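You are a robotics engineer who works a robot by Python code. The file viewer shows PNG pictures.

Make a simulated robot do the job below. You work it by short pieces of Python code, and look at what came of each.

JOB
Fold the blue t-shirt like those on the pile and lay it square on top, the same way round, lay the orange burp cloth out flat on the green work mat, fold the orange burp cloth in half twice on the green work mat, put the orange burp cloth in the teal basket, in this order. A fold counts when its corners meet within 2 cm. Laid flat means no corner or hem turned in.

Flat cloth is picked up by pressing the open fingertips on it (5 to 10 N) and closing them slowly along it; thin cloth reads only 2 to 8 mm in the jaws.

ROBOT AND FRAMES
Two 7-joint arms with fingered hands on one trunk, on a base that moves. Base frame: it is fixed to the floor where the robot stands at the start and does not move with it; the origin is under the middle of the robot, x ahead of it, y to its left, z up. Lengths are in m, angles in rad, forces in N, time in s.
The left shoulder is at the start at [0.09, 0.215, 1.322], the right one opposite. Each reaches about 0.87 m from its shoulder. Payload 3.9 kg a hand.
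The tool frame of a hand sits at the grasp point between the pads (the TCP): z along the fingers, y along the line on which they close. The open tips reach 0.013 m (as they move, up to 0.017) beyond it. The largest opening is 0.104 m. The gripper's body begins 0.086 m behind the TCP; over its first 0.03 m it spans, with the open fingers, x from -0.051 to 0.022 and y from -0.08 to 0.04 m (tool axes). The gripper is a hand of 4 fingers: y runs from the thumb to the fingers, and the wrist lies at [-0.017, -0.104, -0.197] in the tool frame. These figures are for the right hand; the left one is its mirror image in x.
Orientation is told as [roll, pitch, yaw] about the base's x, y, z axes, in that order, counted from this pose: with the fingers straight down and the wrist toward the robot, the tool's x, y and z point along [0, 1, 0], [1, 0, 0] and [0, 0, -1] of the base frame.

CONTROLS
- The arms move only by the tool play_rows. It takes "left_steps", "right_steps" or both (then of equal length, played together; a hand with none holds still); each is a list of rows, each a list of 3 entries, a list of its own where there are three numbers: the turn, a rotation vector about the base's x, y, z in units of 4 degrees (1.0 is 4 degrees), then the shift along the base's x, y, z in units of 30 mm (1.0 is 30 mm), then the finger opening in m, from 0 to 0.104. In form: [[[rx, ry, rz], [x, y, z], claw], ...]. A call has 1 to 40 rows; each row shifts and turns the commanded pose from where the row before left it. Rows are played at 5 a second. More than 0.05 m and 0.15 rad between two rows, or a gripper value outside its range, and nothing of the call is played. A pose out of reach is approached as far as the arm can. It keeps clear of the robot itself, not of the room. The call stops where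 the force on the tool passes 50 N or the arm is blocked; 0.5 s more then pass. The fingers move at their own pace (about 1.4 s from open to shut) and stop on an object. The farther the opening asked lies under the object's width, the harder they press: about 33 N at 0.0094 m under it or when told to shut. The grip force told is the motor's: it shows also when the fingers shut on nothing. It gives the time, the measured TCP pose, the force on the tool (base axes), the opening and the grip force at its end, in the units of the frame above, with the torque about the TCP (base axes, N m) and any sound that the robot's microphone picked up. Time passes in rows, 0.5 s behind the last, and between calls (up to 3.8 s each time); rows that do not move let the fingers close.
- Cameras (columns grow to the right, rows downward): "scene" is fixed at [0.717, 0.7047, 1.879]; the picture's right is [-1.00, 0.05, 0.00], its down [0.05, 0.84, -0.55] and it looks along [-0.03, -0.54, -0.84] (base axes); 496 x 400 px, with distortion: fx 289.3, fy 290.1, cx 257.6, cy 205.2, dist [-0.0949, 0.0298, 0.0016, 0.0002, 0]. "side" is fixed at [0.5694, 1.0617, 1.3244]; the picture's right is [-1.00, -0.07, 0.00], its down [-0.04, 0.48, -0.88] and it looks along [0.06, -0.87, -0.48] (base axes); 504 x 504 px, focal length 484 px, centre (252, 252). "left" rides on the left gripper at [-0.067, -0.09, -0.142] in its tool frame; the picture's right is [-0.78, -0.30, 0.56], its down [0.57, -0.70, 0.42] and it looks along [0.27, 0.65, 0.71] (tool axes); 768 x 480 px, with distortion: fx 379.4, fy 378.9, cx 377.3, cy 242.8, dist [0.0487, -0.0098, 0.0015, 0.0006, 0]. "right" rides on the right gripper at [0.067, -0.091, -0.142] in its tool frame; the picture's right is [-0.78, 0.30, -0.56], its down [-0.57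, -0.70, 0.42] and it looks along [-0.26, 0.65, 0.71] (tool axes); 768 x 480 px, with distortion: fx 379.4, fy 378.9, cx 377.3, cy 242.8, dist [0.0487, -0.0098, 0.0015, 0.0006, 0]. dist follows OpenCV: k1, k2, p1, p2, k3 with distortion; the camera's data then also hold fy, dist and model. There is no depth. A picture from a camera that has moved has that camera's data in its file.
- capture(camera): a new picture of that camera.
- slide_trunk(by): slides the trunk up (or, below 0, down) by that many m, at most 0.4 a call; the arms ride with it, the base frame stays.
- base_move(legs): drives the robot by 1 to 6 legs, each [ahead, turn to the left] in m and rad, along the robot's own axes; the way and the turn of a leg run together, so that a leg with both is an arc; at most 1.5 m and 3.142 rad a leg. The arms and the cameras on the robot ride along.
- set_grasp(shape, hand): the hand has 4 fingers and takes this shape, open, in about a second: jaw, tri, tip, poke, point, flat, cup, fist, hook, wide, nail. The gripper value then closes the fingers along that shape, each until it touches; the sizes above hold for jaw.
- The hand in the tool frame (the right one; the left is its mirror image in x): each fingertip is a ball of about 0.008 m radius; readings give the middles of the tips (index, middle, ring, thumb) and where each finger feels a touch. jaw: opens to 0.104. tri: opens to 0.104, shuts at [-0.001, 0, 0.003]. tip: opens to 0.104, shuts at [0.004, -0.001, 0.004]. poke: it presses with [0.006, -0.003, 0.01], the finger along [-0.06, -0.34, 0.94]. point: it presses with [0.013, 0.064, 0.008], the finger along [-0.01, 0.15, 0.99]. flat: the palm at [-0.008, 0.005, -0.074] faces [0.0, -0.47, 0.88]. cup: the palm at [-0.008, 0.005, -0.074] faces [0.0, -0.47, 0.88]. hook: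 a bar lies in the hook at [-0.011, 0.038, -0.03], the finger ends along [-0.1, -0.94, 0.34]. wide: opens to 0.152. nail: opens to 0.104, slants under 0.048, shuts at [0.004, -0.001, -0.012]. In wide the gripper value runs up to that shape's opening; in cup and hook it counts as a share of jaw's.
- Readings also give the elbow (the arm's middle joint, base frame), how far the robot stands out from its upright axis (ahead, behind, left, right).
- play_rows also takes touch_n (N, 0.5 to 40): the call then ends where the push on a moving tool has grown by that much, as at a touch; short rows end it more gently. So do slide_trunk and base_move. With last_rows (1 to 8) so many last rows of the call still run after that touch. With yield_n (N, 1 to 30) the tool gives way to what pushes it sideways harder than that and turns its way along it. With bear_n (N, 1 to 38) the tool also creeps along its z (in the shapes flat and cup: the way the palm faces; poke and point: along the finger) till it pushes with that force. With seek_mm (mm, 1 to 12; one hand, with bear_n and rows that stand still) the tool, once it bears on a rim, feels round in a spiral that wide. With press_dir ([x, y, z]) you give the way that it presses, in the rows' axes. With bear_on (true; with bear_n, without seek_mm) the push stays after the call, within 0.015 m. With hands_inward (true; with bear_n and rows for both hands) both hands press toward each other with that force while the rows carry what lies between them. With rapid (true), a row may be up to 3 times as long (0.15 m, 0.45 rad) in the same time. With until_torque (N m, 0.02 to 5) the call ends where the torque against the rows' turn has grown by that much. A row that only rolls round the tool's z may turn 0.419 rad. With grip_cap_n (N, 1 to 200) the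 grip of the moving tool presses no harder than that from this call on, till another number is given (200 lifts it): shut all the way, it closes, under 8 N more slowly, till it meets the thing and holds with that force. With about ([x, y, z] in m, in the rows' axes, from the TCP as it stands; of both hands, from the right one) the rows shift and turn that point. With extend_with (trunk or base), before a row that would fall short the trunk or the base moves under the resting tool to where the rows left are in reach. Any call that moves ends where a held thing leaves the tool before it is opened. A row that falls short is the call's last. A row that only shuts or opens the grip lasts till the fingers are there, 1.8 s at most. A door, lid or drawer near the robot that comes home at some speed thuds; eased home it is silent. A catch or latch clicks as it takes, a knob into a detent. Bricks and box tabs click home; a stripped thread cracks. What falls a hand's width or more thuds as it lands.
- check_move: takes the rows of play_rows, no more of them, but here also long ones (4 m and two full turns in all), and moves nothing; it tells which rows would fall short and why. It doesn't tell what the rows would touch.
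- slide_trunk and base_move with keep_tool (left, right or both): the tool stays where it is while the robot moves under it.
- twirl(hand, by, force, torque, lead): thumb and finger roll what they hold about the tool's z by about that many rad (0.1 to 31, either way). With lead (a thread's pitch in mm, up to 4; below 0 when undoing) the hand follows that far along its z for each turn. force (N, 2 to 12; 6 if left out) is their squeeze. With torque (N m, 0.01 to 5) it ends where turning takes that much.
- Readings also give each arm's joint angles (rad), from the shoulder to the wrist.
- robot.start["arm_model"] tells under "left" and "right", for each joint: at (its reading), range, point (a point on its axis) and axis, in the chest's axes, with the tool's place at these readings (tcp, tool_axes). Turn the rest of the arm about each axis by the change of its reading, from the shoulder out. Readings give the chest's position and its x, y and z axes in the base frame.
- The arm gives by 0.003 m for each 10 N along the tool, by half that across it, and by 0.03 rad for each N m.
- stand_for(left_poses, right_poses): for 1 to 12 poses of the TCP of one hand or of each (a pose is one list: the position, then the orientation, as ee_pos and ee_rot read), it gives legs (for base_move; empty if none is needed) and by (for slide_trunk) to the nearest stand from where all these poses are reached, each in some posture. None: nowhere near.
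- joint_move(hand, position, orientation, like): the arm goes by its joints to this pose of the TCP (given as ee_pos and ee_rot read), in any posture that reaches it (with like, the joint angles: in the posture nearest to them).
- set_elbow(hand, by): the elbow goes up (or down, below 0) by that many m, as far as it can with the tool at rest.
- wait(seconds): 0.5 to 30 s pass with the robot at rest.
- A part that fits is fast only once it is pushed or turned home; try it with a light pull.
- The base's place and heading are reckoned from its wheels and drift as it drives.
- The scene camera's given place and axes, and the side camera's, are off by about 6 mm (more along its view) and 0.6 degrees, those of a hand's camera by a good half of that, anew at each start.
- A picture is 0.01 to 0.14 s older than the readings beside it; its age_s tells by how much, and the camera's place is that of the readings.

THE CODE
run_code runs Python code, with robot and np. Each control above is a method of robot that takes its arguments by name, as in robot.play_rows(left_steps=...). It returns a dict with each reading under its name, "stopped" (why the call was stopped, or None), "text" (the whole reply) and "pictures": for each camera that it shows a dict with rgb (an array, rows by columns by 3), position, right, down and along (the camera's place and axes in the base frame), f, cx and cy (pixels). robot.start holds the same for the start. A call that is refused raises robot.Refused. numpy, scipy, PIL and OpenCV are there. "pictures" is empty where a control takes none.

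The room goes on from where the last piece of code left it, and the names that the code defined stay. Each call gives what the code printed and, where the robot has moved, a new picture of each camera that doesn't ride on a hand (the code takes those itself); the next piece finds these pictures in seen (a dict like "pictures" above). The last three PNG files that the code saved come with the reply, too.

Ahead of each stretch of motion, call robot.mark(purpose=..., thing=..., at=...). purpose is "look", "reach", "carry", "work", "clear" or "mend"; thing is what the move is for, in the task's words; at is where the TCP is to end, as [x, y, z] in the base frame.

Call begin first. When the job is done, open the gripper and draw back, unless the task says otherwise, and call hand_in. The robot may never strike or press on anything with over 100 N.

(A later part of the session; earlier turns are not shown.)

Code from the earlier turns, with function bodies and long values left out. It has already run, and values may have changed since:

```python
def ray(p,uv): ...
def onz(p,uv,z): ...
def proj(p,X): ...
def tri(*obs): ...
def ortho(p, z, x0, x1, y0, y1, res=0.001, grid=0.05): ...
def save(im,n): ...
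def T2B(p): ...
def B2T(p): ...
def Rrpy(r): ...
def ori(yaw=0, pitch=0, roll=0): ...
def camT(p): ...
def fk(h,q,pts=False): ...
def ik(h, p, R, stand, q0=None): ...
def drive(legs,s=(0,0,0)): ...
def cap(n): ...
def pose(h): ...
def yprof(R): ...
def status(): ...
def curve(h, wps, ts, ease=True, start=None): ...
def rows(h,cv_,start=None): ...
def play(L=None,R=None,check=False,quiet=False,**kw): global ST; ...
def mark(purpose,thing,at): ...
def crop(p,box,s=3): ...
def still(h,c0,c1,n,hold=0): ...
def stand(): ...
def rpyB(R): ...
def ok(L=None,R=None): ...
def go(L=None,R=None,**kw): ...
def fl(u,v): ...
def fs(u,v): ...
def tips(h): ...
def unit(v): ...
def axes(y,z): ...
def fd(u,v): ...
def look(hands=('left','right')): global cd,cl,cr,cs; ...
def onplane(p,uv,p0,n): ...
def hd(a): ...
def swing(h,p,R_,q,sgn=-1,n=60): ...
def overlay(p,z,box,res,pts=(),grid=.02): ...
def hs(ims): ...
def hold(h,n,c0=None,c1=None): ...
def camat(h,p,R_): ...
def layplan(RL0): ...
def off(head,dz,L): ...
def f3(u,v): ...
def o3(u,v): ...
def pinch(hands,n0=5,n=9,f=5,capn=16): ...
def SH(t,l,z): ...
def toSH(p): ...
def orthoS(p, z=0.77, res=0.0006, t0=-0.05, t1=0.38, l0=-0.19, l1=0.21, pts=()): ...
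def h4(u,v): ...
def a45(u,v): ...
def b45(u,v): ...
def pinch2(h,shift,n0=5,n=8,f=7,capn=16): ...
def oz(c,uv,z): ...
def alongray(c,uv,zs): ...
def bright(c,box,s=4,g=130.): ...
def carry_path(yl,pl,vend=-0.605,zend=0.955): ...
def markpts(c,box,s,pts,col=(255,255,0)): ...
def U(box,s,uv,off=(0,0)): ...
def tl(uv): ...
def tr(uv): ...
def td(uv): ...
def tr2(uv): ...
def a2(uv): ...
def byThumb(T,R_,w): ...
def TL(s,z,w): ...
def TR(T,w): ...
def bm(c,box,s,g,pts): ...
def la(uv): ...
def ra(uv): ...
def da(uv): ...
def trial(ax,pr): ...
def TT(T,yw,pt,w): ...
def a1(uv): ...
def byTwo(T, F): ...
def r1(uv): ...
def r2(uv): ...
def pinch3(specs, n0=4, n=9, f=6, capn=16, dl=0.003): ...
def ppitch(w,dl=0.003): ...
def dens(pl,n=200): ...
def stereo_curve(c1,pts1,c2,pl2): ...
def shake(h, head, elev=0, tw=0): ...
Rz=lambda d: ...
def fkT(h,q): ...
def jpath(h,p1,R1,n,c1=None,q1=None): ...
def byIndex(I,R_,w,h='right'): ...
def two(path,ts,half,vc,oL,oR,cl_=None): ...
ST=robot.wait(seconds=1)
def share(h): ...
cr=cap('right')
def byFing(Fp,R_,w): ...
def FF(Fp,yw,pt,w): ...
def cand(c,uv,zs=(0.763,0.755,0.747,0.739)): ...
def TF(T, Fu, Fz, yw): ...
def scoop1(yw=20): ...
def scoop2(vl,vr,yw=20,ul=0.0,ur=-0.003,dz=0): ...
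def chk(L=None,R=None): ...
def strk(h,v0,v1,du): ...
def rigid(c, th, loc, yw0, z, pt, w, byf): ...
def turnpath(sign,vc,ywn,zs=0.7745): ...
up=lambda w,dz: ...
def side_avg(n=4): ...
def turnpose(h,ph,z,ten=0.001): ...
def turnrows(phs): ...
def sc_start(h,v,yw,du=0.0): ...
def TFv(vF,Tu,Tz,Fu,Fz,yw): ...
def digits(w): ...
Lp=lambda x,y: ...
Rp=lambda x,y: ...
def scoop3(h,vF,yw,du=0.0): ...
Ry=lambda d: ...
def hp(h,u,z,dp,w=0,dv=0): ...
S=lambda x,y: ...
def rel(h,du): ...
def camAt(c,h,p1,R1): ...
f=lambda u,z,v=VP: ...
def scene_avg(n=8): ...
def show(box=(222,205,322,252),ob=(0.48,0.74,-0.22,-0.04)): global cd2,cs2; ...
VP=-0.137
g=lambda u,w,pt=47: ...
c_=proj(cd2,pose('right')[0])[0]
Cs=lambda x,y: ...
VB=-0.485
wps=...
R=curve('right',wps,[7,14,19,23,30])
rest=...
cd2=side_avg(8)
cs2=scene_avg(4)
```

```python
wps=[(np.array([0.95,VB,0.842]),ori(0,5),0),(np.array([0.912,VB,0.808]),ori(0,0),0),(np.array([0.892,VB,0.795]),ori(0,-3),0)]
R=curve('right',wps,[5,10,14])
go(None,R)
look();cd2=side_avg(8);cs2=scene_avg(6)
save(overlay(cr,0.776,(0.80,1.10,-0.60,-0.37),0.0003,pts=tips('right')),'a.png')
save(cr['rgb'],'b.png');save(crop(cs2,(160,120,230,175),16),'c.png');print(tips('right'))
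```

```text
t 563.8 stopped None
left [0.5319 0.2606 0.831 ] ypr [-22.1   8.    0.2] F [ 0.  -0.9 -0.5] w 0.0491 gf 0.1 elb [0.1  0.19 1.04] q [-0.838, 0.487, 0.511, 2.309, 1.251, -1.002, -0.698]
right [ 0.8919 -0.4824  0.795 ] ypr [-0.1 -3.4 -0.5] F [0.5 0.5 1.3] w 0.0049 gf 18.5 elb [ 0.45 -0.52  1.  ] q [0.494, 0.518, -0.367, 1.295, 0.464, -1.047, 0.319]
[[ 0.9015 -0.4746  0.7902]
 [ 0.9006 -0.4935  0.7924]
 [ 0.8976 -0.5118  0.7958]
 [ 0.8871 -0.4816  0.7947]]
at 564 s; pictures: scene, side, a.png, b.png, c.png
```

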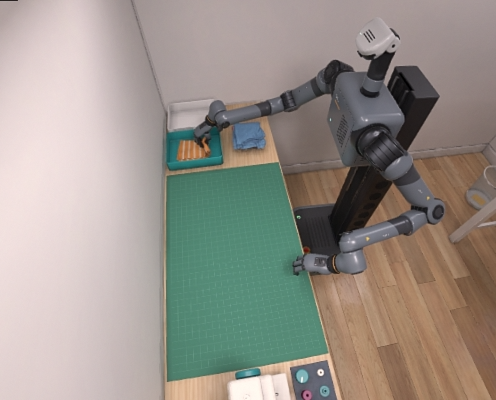

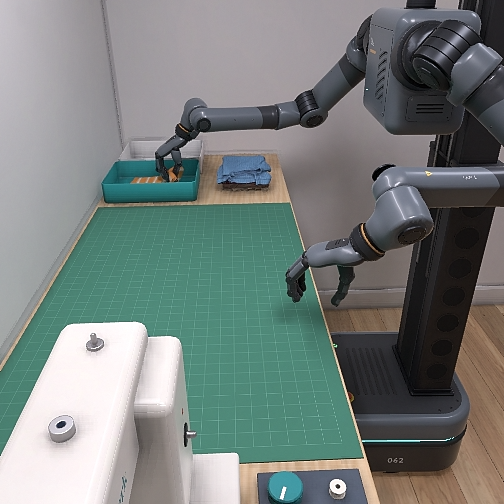

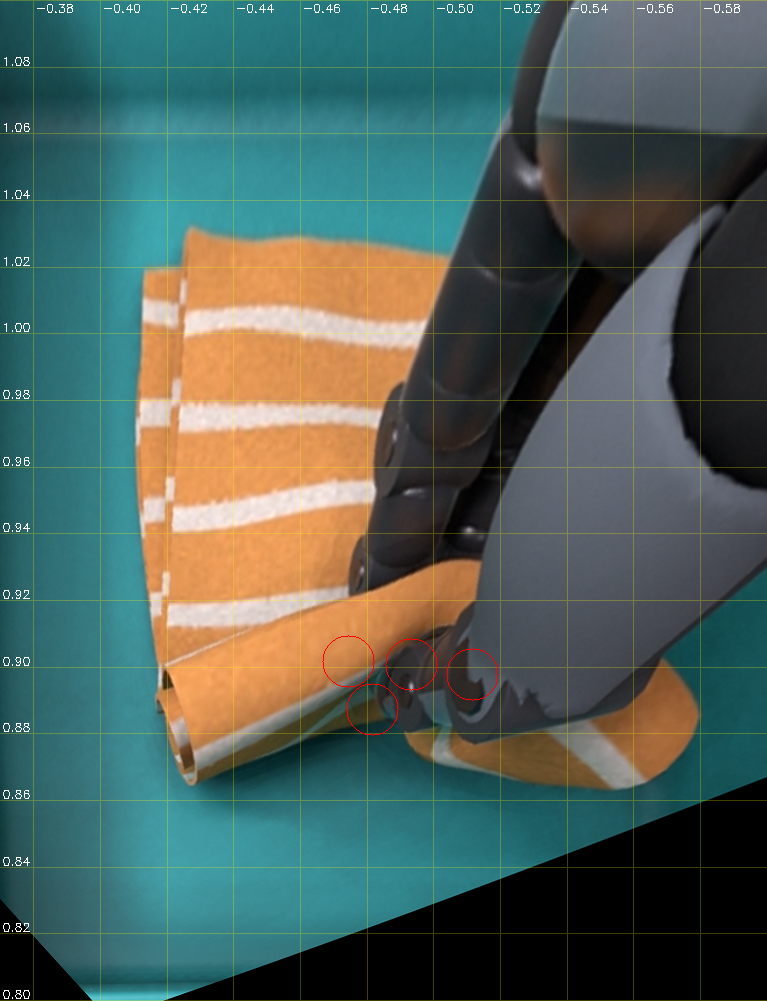

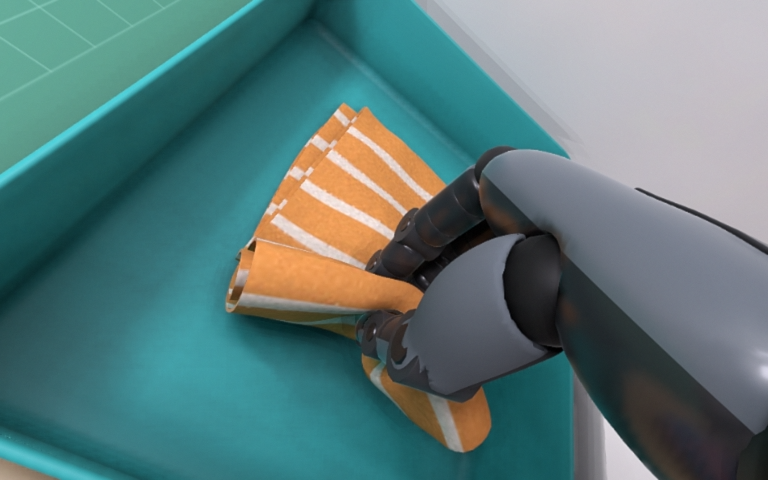

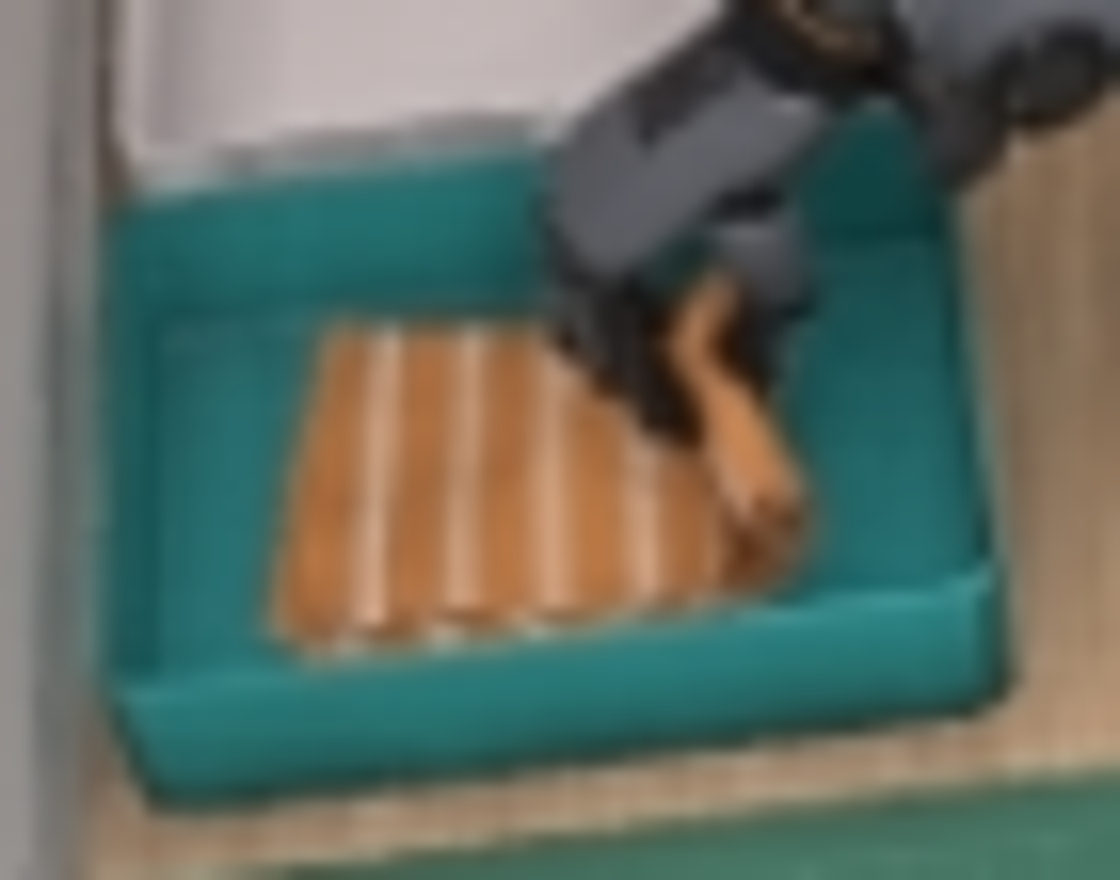

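```python
wps=[(np.array([0.891,VB+0.002,0.7945]),ori(0,-3),0.008),(np.array([0.880,VB+0.002,0.799]),ori(0,-3),0.04),(np.array([0.878,VB+0.002,0.83]),ori(0,-3),0.045),(np.array([0.90,-0.47,0.875]),ori(0,-2),0.045)]
R=curve('right',wps,[2,7,11,16])
mark('clear','orange burp cloth',wps[-1][0])
go(None,R)
look();cd2=side_avg(8);cs2=scene_avg(6)
save(overlay(cr,0.774,(0.80,1.10,-0.60,-0.37),0.0003),'a.png')
save(cr['rgb'],'b.png');save(crop(cs2,(160,120,230,175),16),'c.png');print(tips('right'),cr['position'])
```

```text
t 567.6 stopped None
left [0.5318 0.2605 0.8311] ypr [-22.1   8.    0.2] F [0.3 1.4 1. ] w 0.0491 gf 0.0 elb [0.1  0.19 1.04] q [-0.838, 0.487, 0.511, 2.309, 1.251, -1.002, -0.698]
right [ 0.8998 -0.4712  0.8744] ypr [-0.1 -1.8 -0.1] F [-0.4  0.4  0.2] w 0.0429 gf 0.0 elb [ 0.46 -0.52  1.01] q [0.541, 0.553, -0.321, 1.445, 0.482, -1.211, 0.354]
[[ 0.9295 -0.4613  0.8701]
 [ 0.9295 -0.4826  0.8685]
 [ 0.93   -0.5037  0.8736]
 [ 0.8685 -0.4727  0.872 ]] [ 0.8142 -0.4027  1.0192]
at 568 s; pictures: scene, side, a.png, b.png, c.png
```

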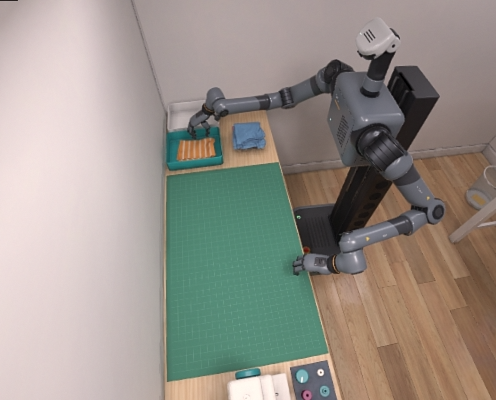

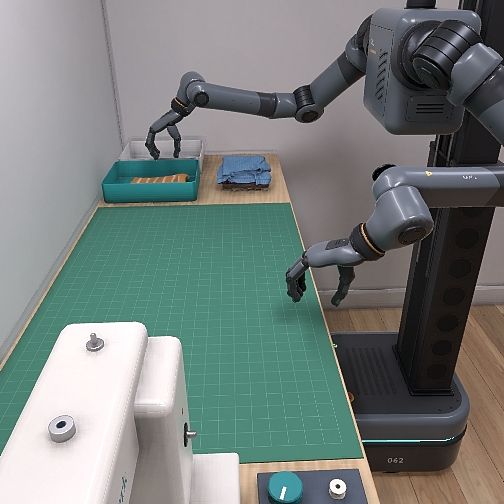

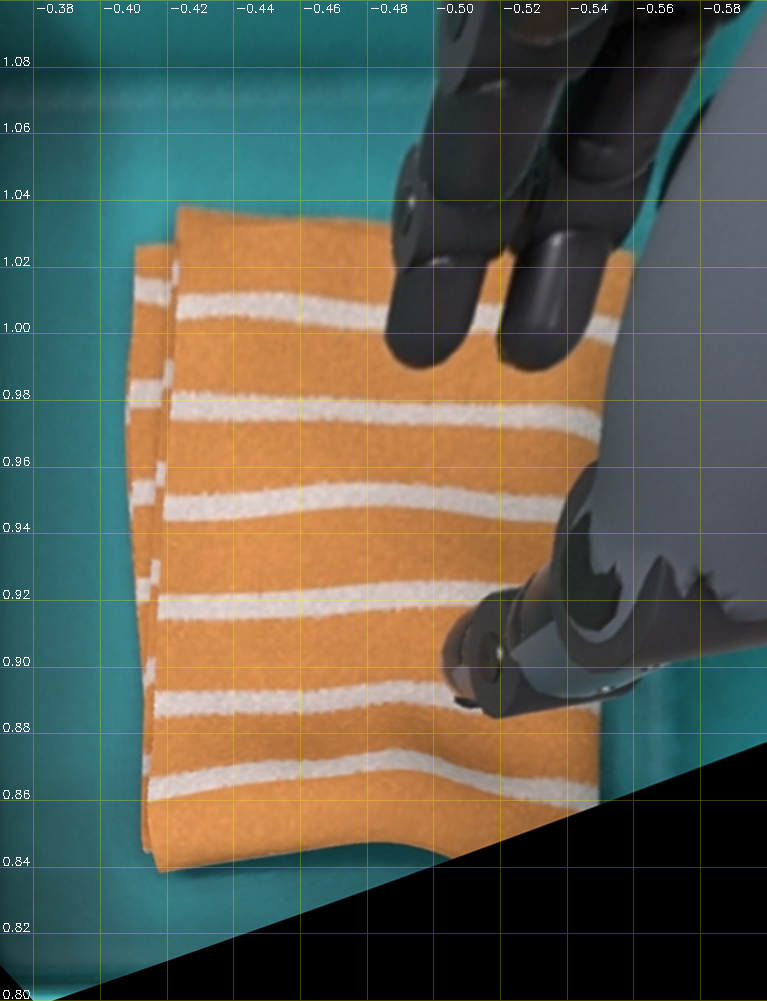

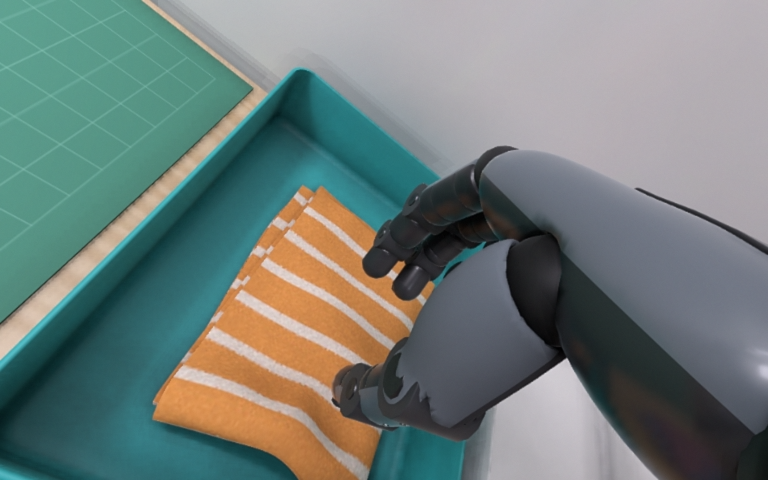

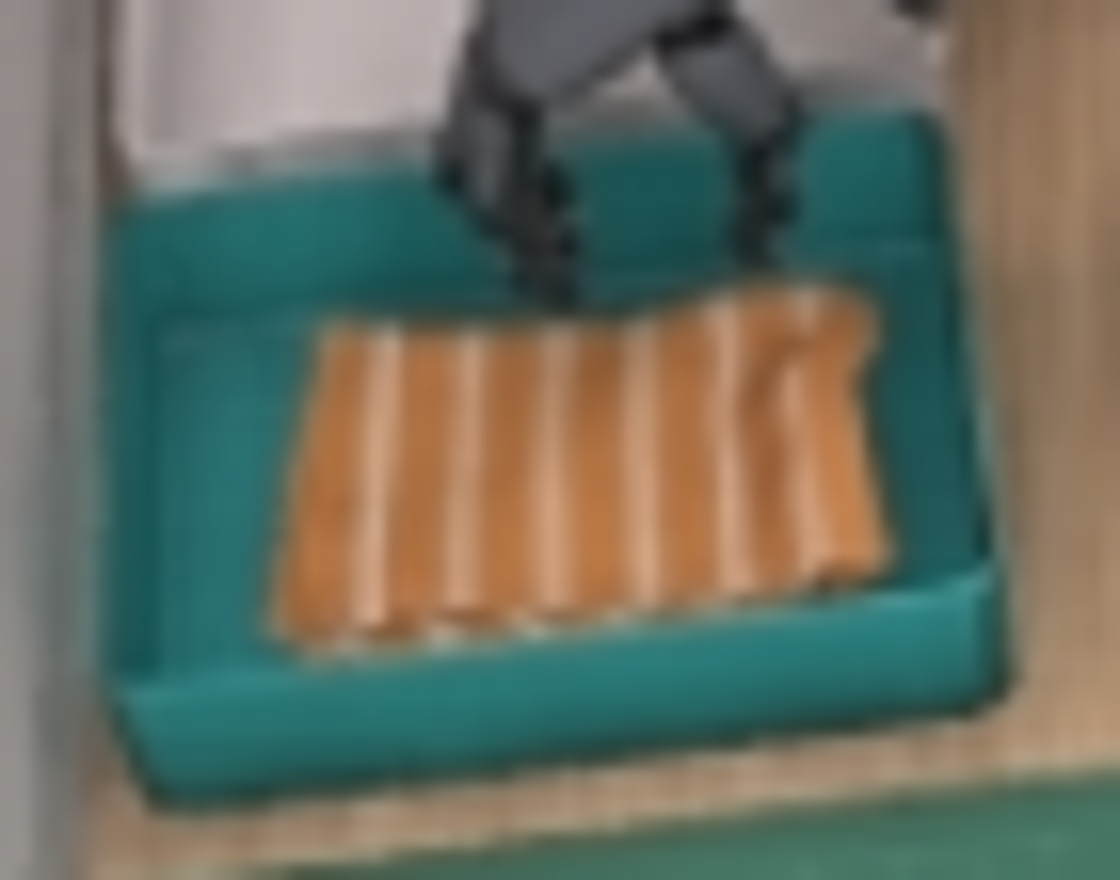

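```python
ims=[cap('right') for _ in range(6)];cr2=dict(ims[0]);cr2['rgb']=np.mean([i['rgb'].astype(float) for i in ims],0).astype(np.uint8)
save(crop(cr2,(265,175,355,250),14),'a.png')
crp=camAt(cr,'right',[0.8919,-0.4824,0.795],ori(-0.1,-3.4,-0.5))
print('top',tri((crp,np.array([365,106.])),(cr,np.array([321,186.]))))
print('low',tri((crp,np.array([343,102.])),(cr,np.array([302,185.5]))))
save(crop(cd2,(120,165,200,190),16),'b.png')
```

```text
top (array([ 1.0367, -0.4237,  0.775 ]), [array([0.4, 0.2]), array([-0.2, -0.2])])
low (array([ 1.0245, -0.4106,  0.7749]), [array([0.5, 0.3]), array([-0.4, -0.2])])
at 568 s; pictures: a.png, b.png
```

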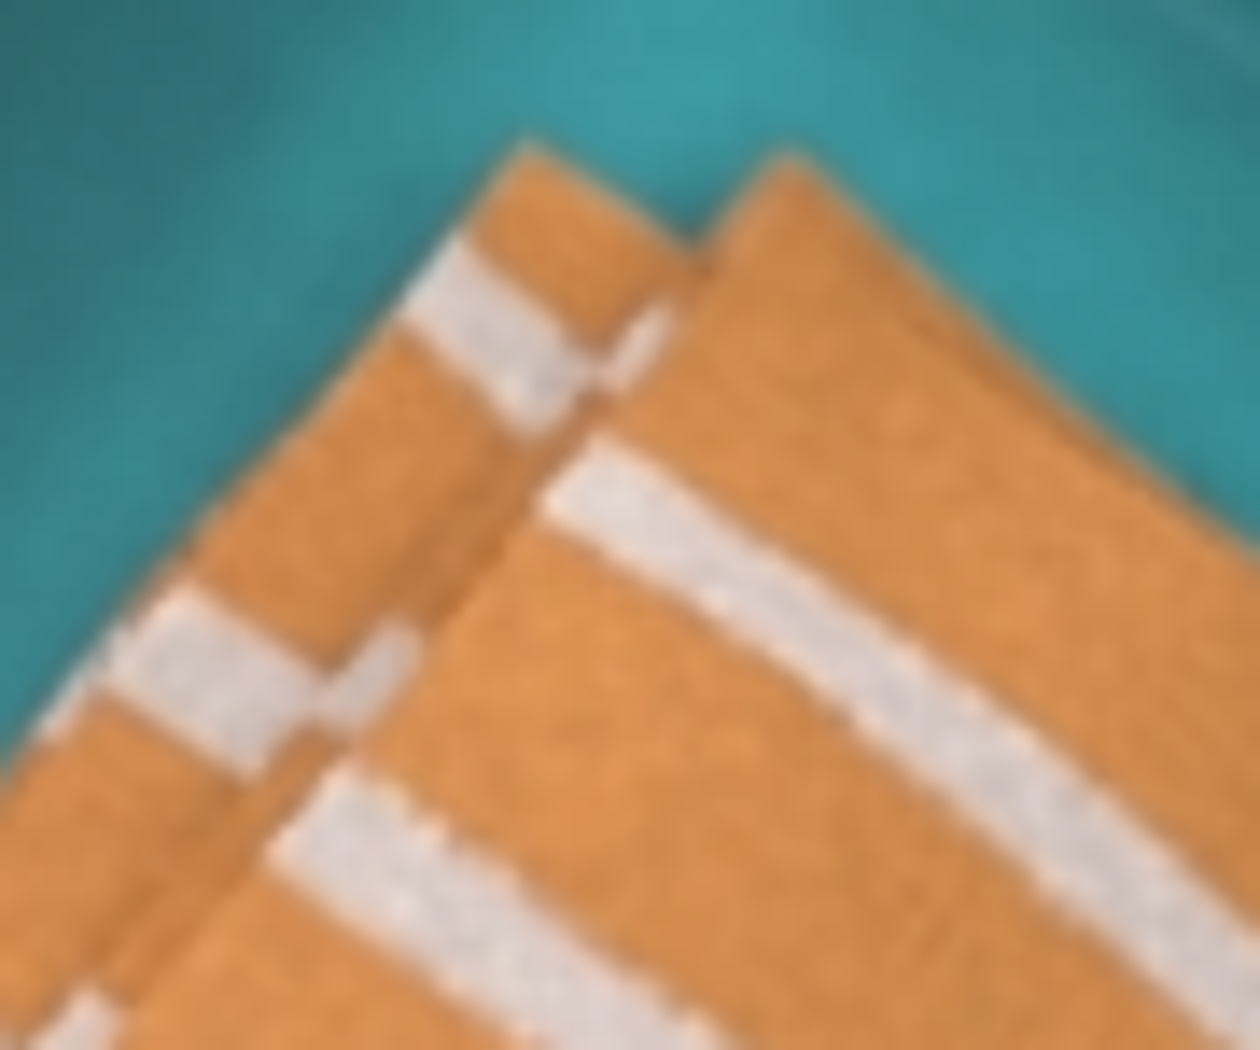

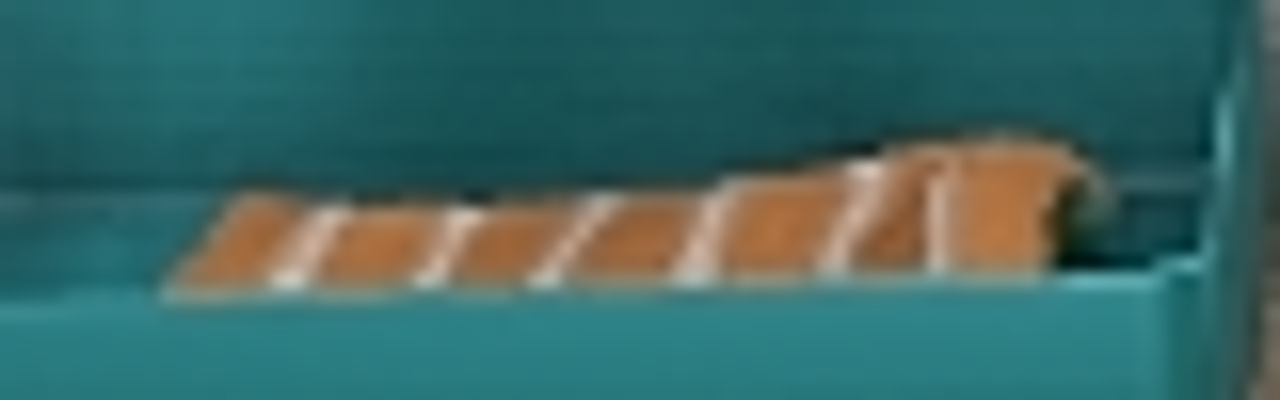

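```python
for w,pt in [(0.104,-6),(0.104,-4),(0.09,-6)]:
    wps=[FF([1.0,-0.452,0.83],0,pt,w),FF([1.030,-0.447,0.795],0,pt,w),FF([1.033,-0.447,0.772],0,pt,w),FF([1.031,-0.434,0.772],0,pt,w)]
    R=curve('right',wps,[5,10,13,16]);print(w,pt,chk(None,R))
for uv in [(304,69),(340,93),(400,142),(280,113),(330,152)]: print(uv,oz(cr,np.array(uv,float),0.816),oz(cr,np.array(uv,float),0.766))
print(tri((crp,np.array([412,0.])),(cr,np.array([412,152.]))) )
save(crop(cr2,(240,50,450,230),6),'a.png')
```

```text
0.104 -6 every row is in reach
0.104 -4 every row is in reach
0.09 -6 every row is in reach
(304, 69) [ 1.0907 -0.3585  0.816 ] [ 1.1587 -0.3476  0.766 ]
(340, 93) [ 1.0977 -0.3915  0.816 ] [ 1.1674 -0.3887  0.766 ]
(400, 142) [ 1.1001 -0.4577  0.816 ] [ 1.1704 -0.4712  0.766 ]
(280, 113) [ 1.0324 -0.3679  0.816 ] [ 1.0861 -0.3593  0.766 ]
(330, 152) [ 1.0328 -0.4122  0.816 ] [ 1.0866 -0.4145  0.766 ]
(array([ 0.9657, -0.4253,  0.8929]), [array([63.9, -8.1]), array([-43.3,   3.6])])
at 568 s; pictures: scene, side, a.png
```

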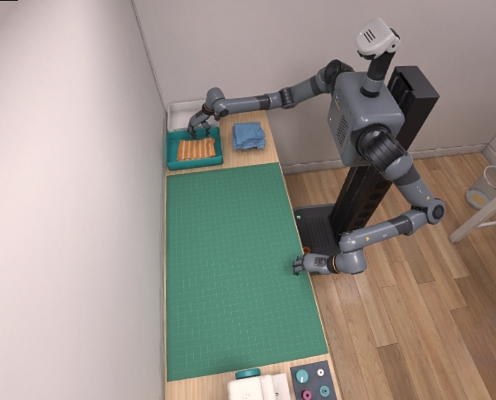

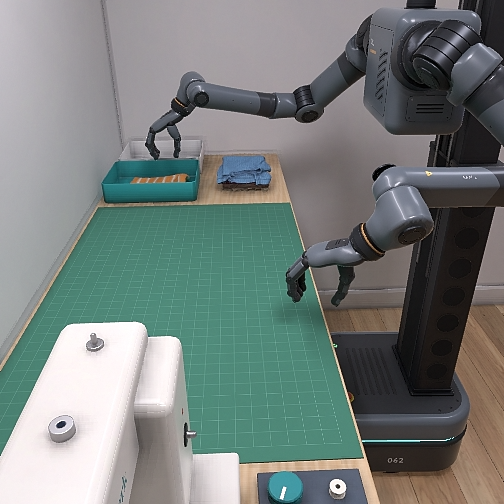

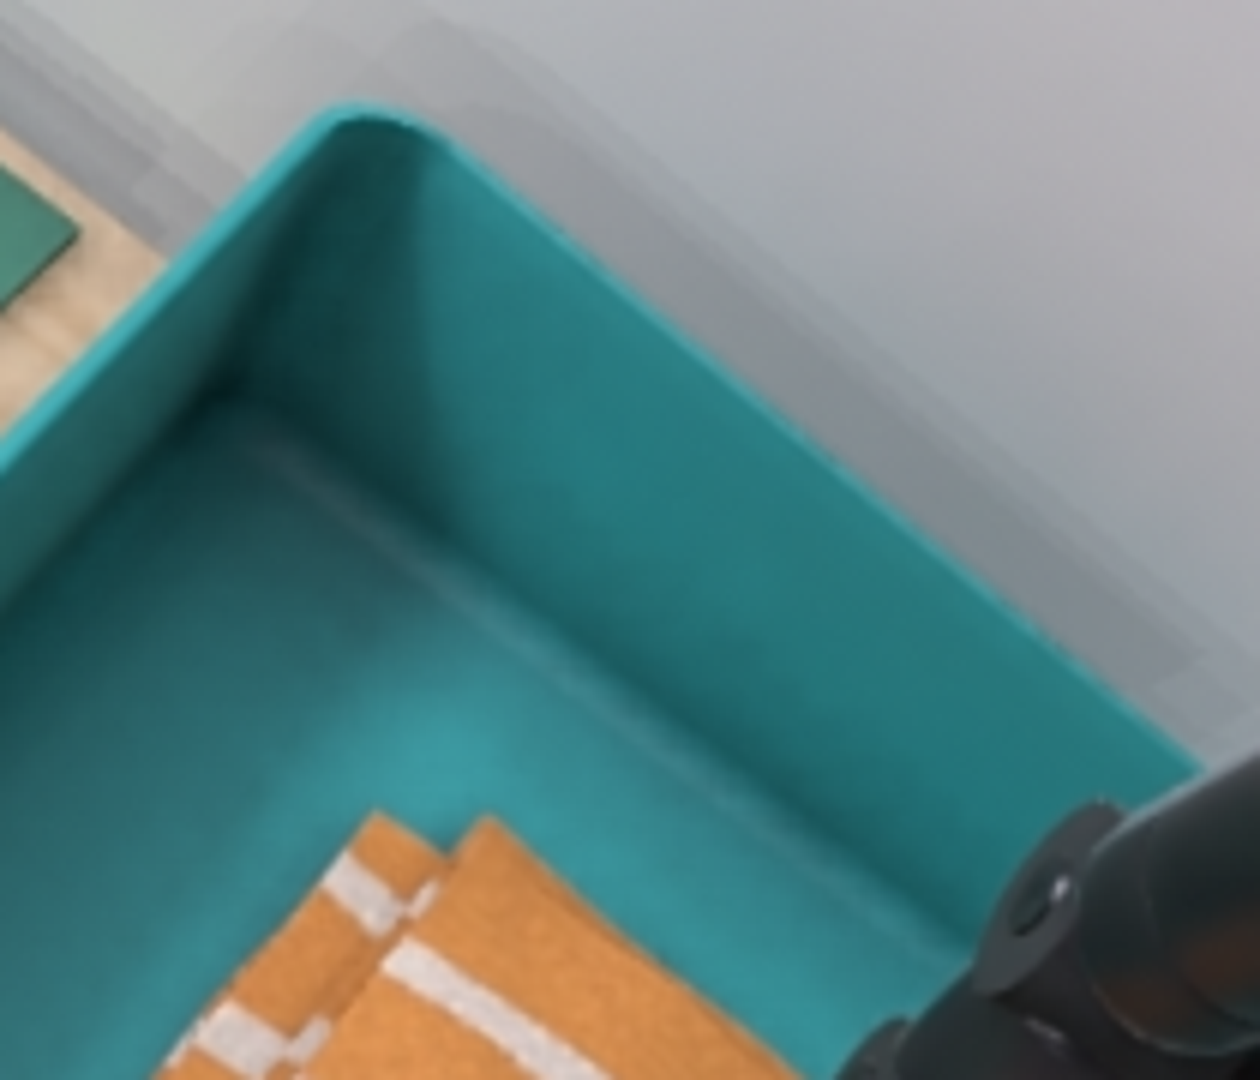

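```python
crq=dict(cr2)
W,PT=0.095,-7
wps=[FF([1.005,-0.452,0.835],0,PT+1,0.085),FF([1.031,-0.447,0.797],0,PT,W)]
R=curve('right',wps,[5,10])
mark('mend','orange burp cloth',FF([1.033,-0.435,0.775],0,PT,W)[0])
go(None,R)
def ravg(n=4):
    ims=[cap('right') for _ in range(n)];c=dict(ims[0]);c['rgb']=np.mean([i['rgb'].astype(float) for i in ims],0).astype(np.uint8);return c
cr=ravg()
save(overlay(cr,0.774,(0.92,1.08,-0.52,-0.38),0.00018,pts=tips('right')),'a.png')
save(crop(cr,(290,160,420,270),9),'b.png');print(tips('right'),cr['position'])
```

```text
t 569.9 stopped None
left [0.5317 0.2604 0.8312] ypr [-22.1   8.    0.3] F [0.4 0.3 0. ] w 0.0491 gf 0.0 elb [0.1  0.19 1.04] q [-0.838, 0.487, 0.511, 2.309, 1.251, -1.002, -0.698]
right [ 0.976  -0.4463  0.8096] ypr [ 0.2 -7.2  0.6] F [-0.1  0.3  0.6] w 0.0932 gf 0.1 elb [ 0.55 -0.44  1.08] q [0.97, 0.339, -0.464, 0.583, 0.611, -0.925, 0.19]
[[ 1.0293 -0.4341  0.7993]
 [ 1.0307 -0.4573  0.7984]
 [ 1.031  -0.4804  0.8017]
 [ 0.9198 -0.4479  0.8131]] [ 0.9027 -0.3815  0.9607]
at 570 s; pictures: scene, side, a.png, b.png
```

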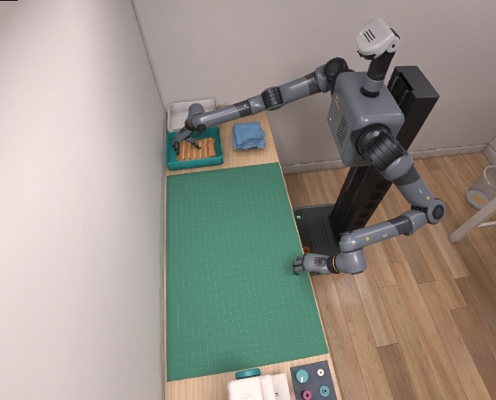

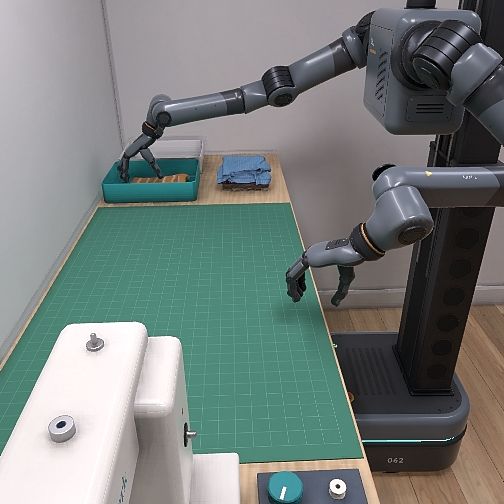

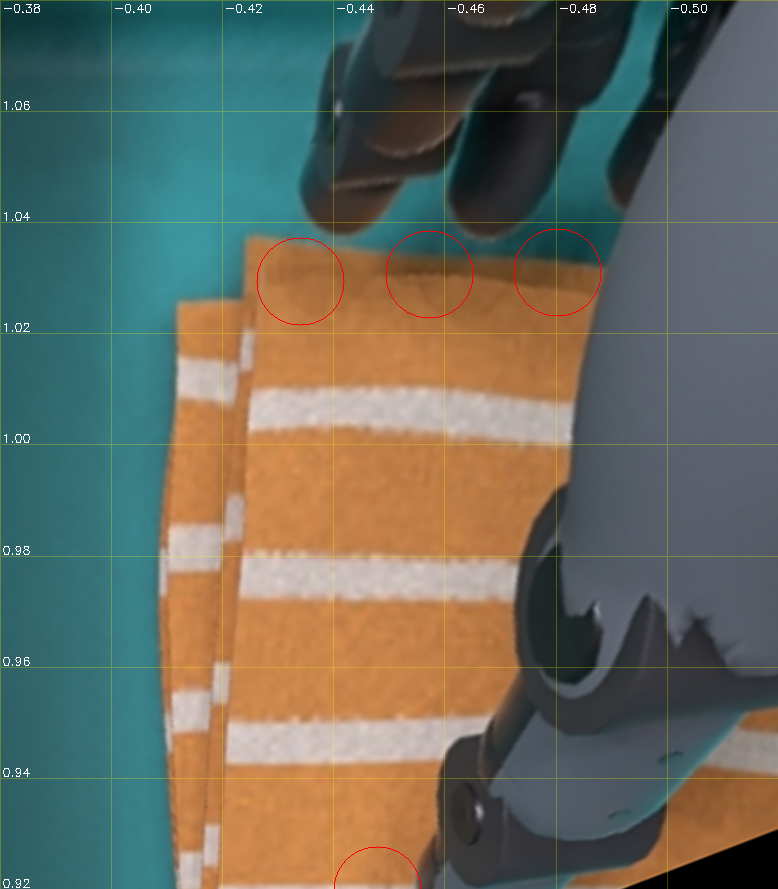

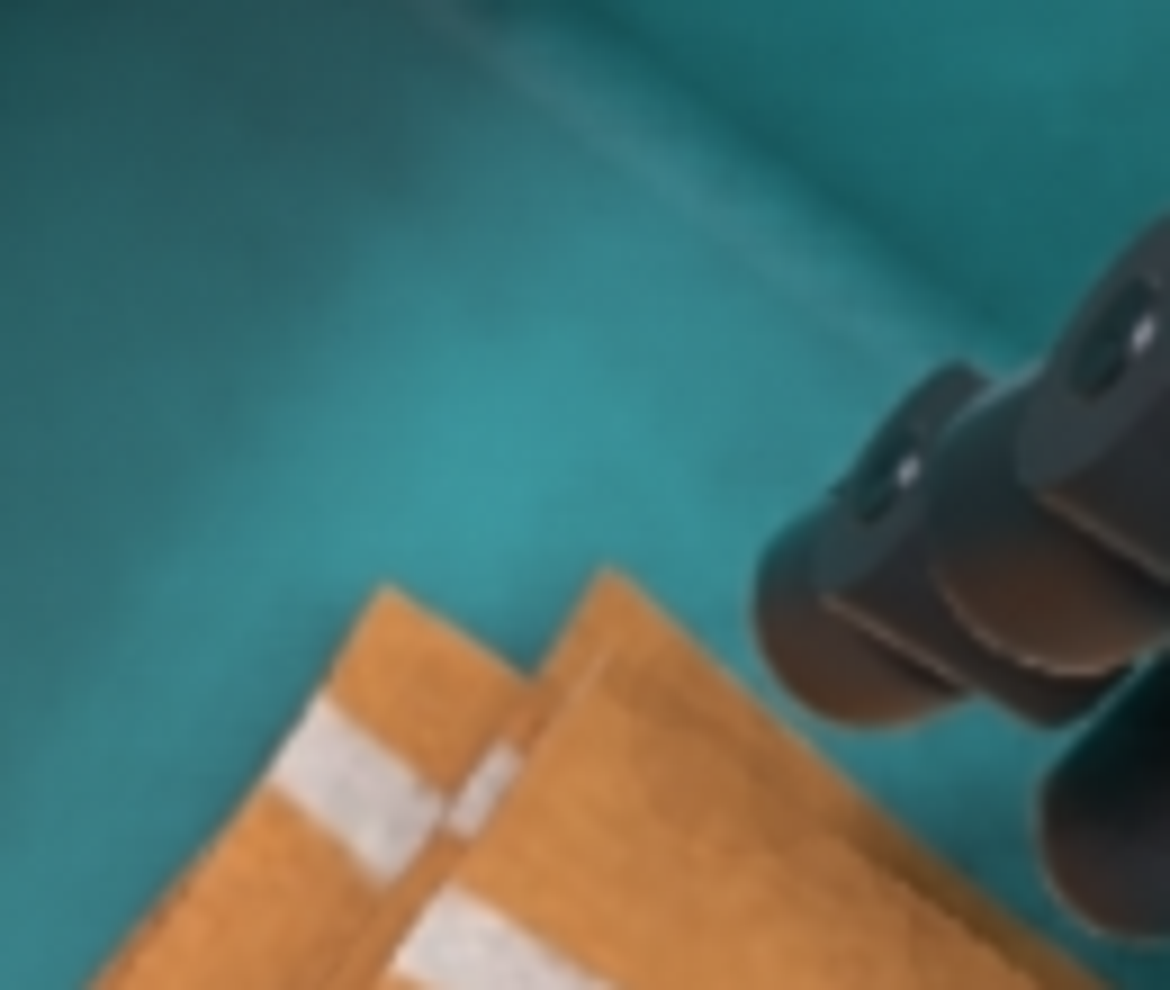

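```python
ft=np.array(ST['right_fingertips']);Rn=ori(0,PT,-9)
ix=lambda u,v,z:(np.array([u,v,z])-Rn@ft[0],Rn,W)
print((ix(1.0335,-0.433,0.775)[0]+ft@Rn.T).round(4))
R=curve('right',[ix(1.0335,-0.433,0.786),ix(1.0335,-0.433,0.7795)],[4,6])
print(chk(None,R+[ix(1.0335,-0.433,0.772),ix(1.0315,-0.42,0.772)]))
go(None,R);print(tips('right'))
cr=ravg()
save(overlay(cr,0.774,(0.92,1.08,-0.52,-0.38),0.00018,pts=tips('right')),'a.png')
save(crop(cr,(290,160,420,270),9),'b.png')
```

```text
[[ 1.0335 -0.433   0.775 ]
 [ 1.0353 -0.4561  0.778 ]
 [ 1.0359 -0.4783  0.785 ]
 [ 0.9242 -0.4462  0.7907]]
every row is in reach
t 571.4 stopped None
left [0.5318 0.2607 0.8309] ypr [-22.1   8.    0.2] F [0.7 0.1 0. ] w 0.0491 gf 0.0 elb [0.1  0.19 1.04] q [-0.838, 0.487, 0.511, 2.309, 1.251, -1.002, -0.698]
right [ 0.9805 -0.4453  0.792 ] ypr [-0.3 -7.  -9.5] F [1.  0.8 1. ] w 0.0931 gf 0.1 elb [ 0.56 -0.4   1.09] q [1.065, 0.243, -0.611, 0.351, 0.52, -0.813, 0.248]
[[ 1.0337 -0.4343  0.7798]
 [ 1.0354 -0.4574  0.7829]
 [ 1.0359 -0.4795  0.7901]
 [ 0.9243 -0.447   0.7957]]
at 571 s; pictures: scene, side, a.png, b.png
```

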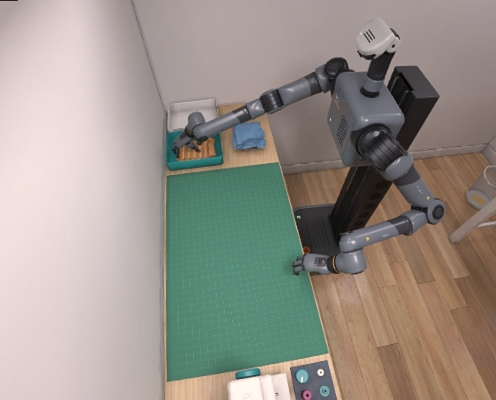

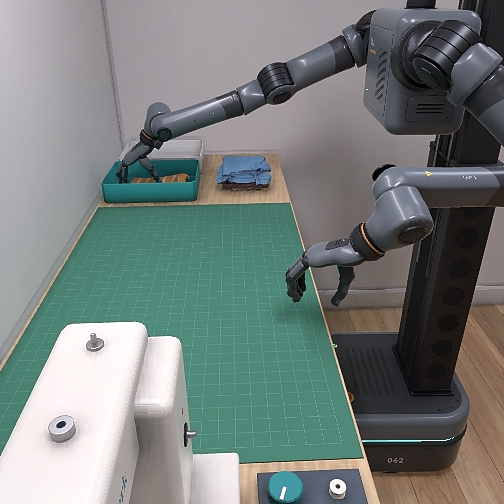

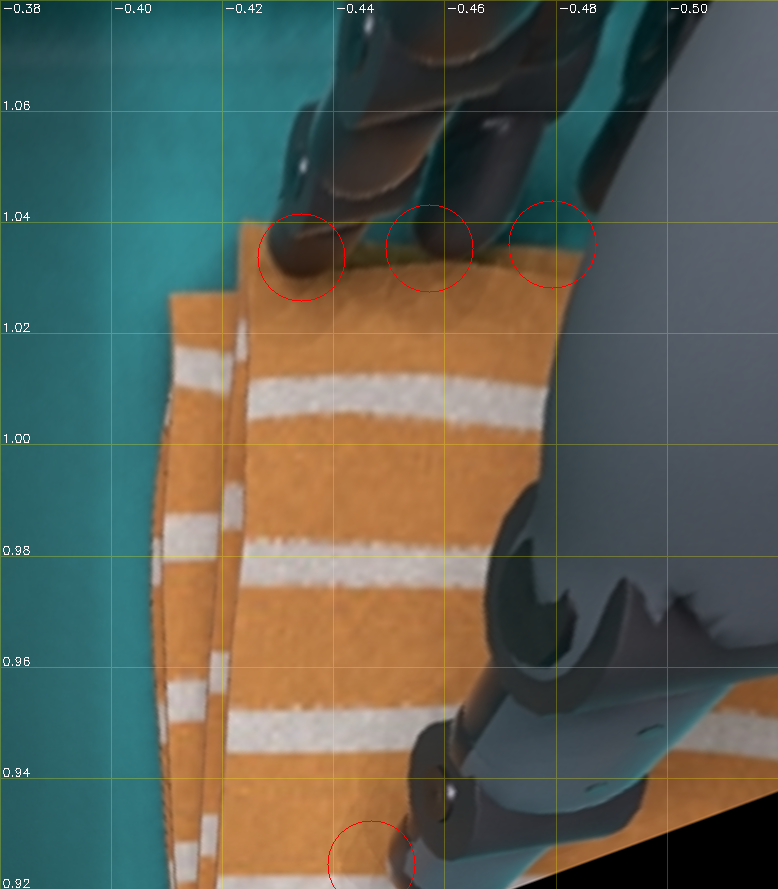

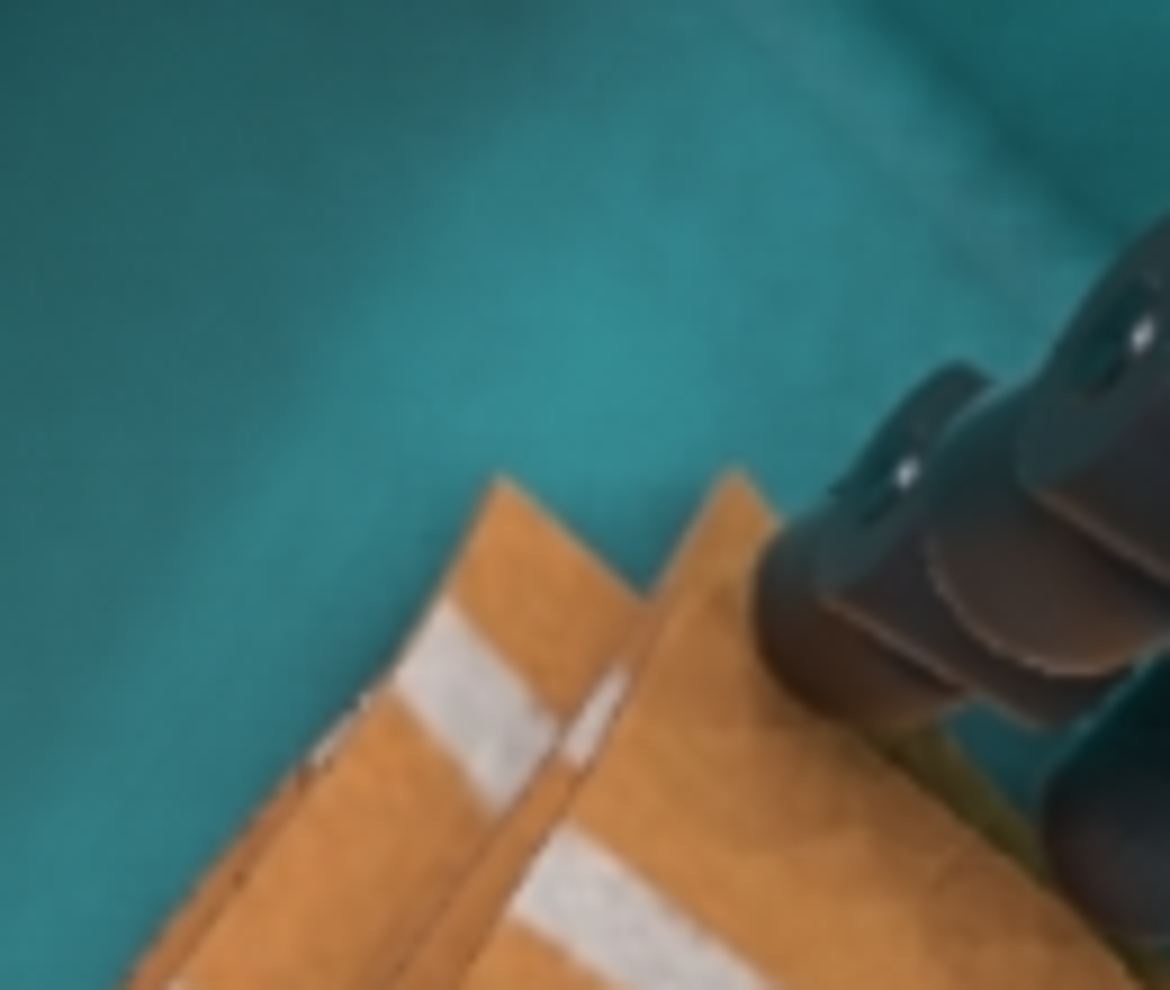

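```python
p,R_=pose('right')
R=curve('right',[(p+[0,0,-0.003],Rn,W),(p+[0,0,-0.003],Rn,W),(p+[-0.002,0.0125,-0.003],Rn,W)],[2,7,13])
go(None,R,bear_n=1.5,press_dir=[0,0,-1]);print(tips('right'))
cr=ravg()
save(overlay(cr,0.774,(0.92,1.08,-0.52,-0.38),0.00018,pts=tips('right')),'a.png')
save(crop(cr,(290,160,420,270),9),'b.png')
```

```text
t 574.3 stopped None
left [0.5316 0.2605 0.8311] ypr [-22.1   8.    0.2] F [ 0.4 -0.8  0.9] w 0.0491 gf 0.0 elb [0.1  0.18 1.04] q [-0.834, 0.485, 0.504, 2.3, 1.248, -0.997, -0.705]
right [ 0.9786 -0.4343  0.7856] ypr [ 0.2 -6.9 -8.8] F [-0.2 -0.3  1.4] w 0.0922 gf 0.0 elb [ 0.57 -0.39  1.1 ] q [1.084, 0.208, -0.63, 0.29, 0.541, -0.775, 0.246]
[[ 1.0317 -0.4228  0.7736]
 [ 1.0335 -0.4459  0.7765]
 [ 1.0343 -0.4681  0.7834]
 [ 0.9227 -0.4355  0.7893]]
at 574 s; pictures: scene, side, a.png, b.png
```

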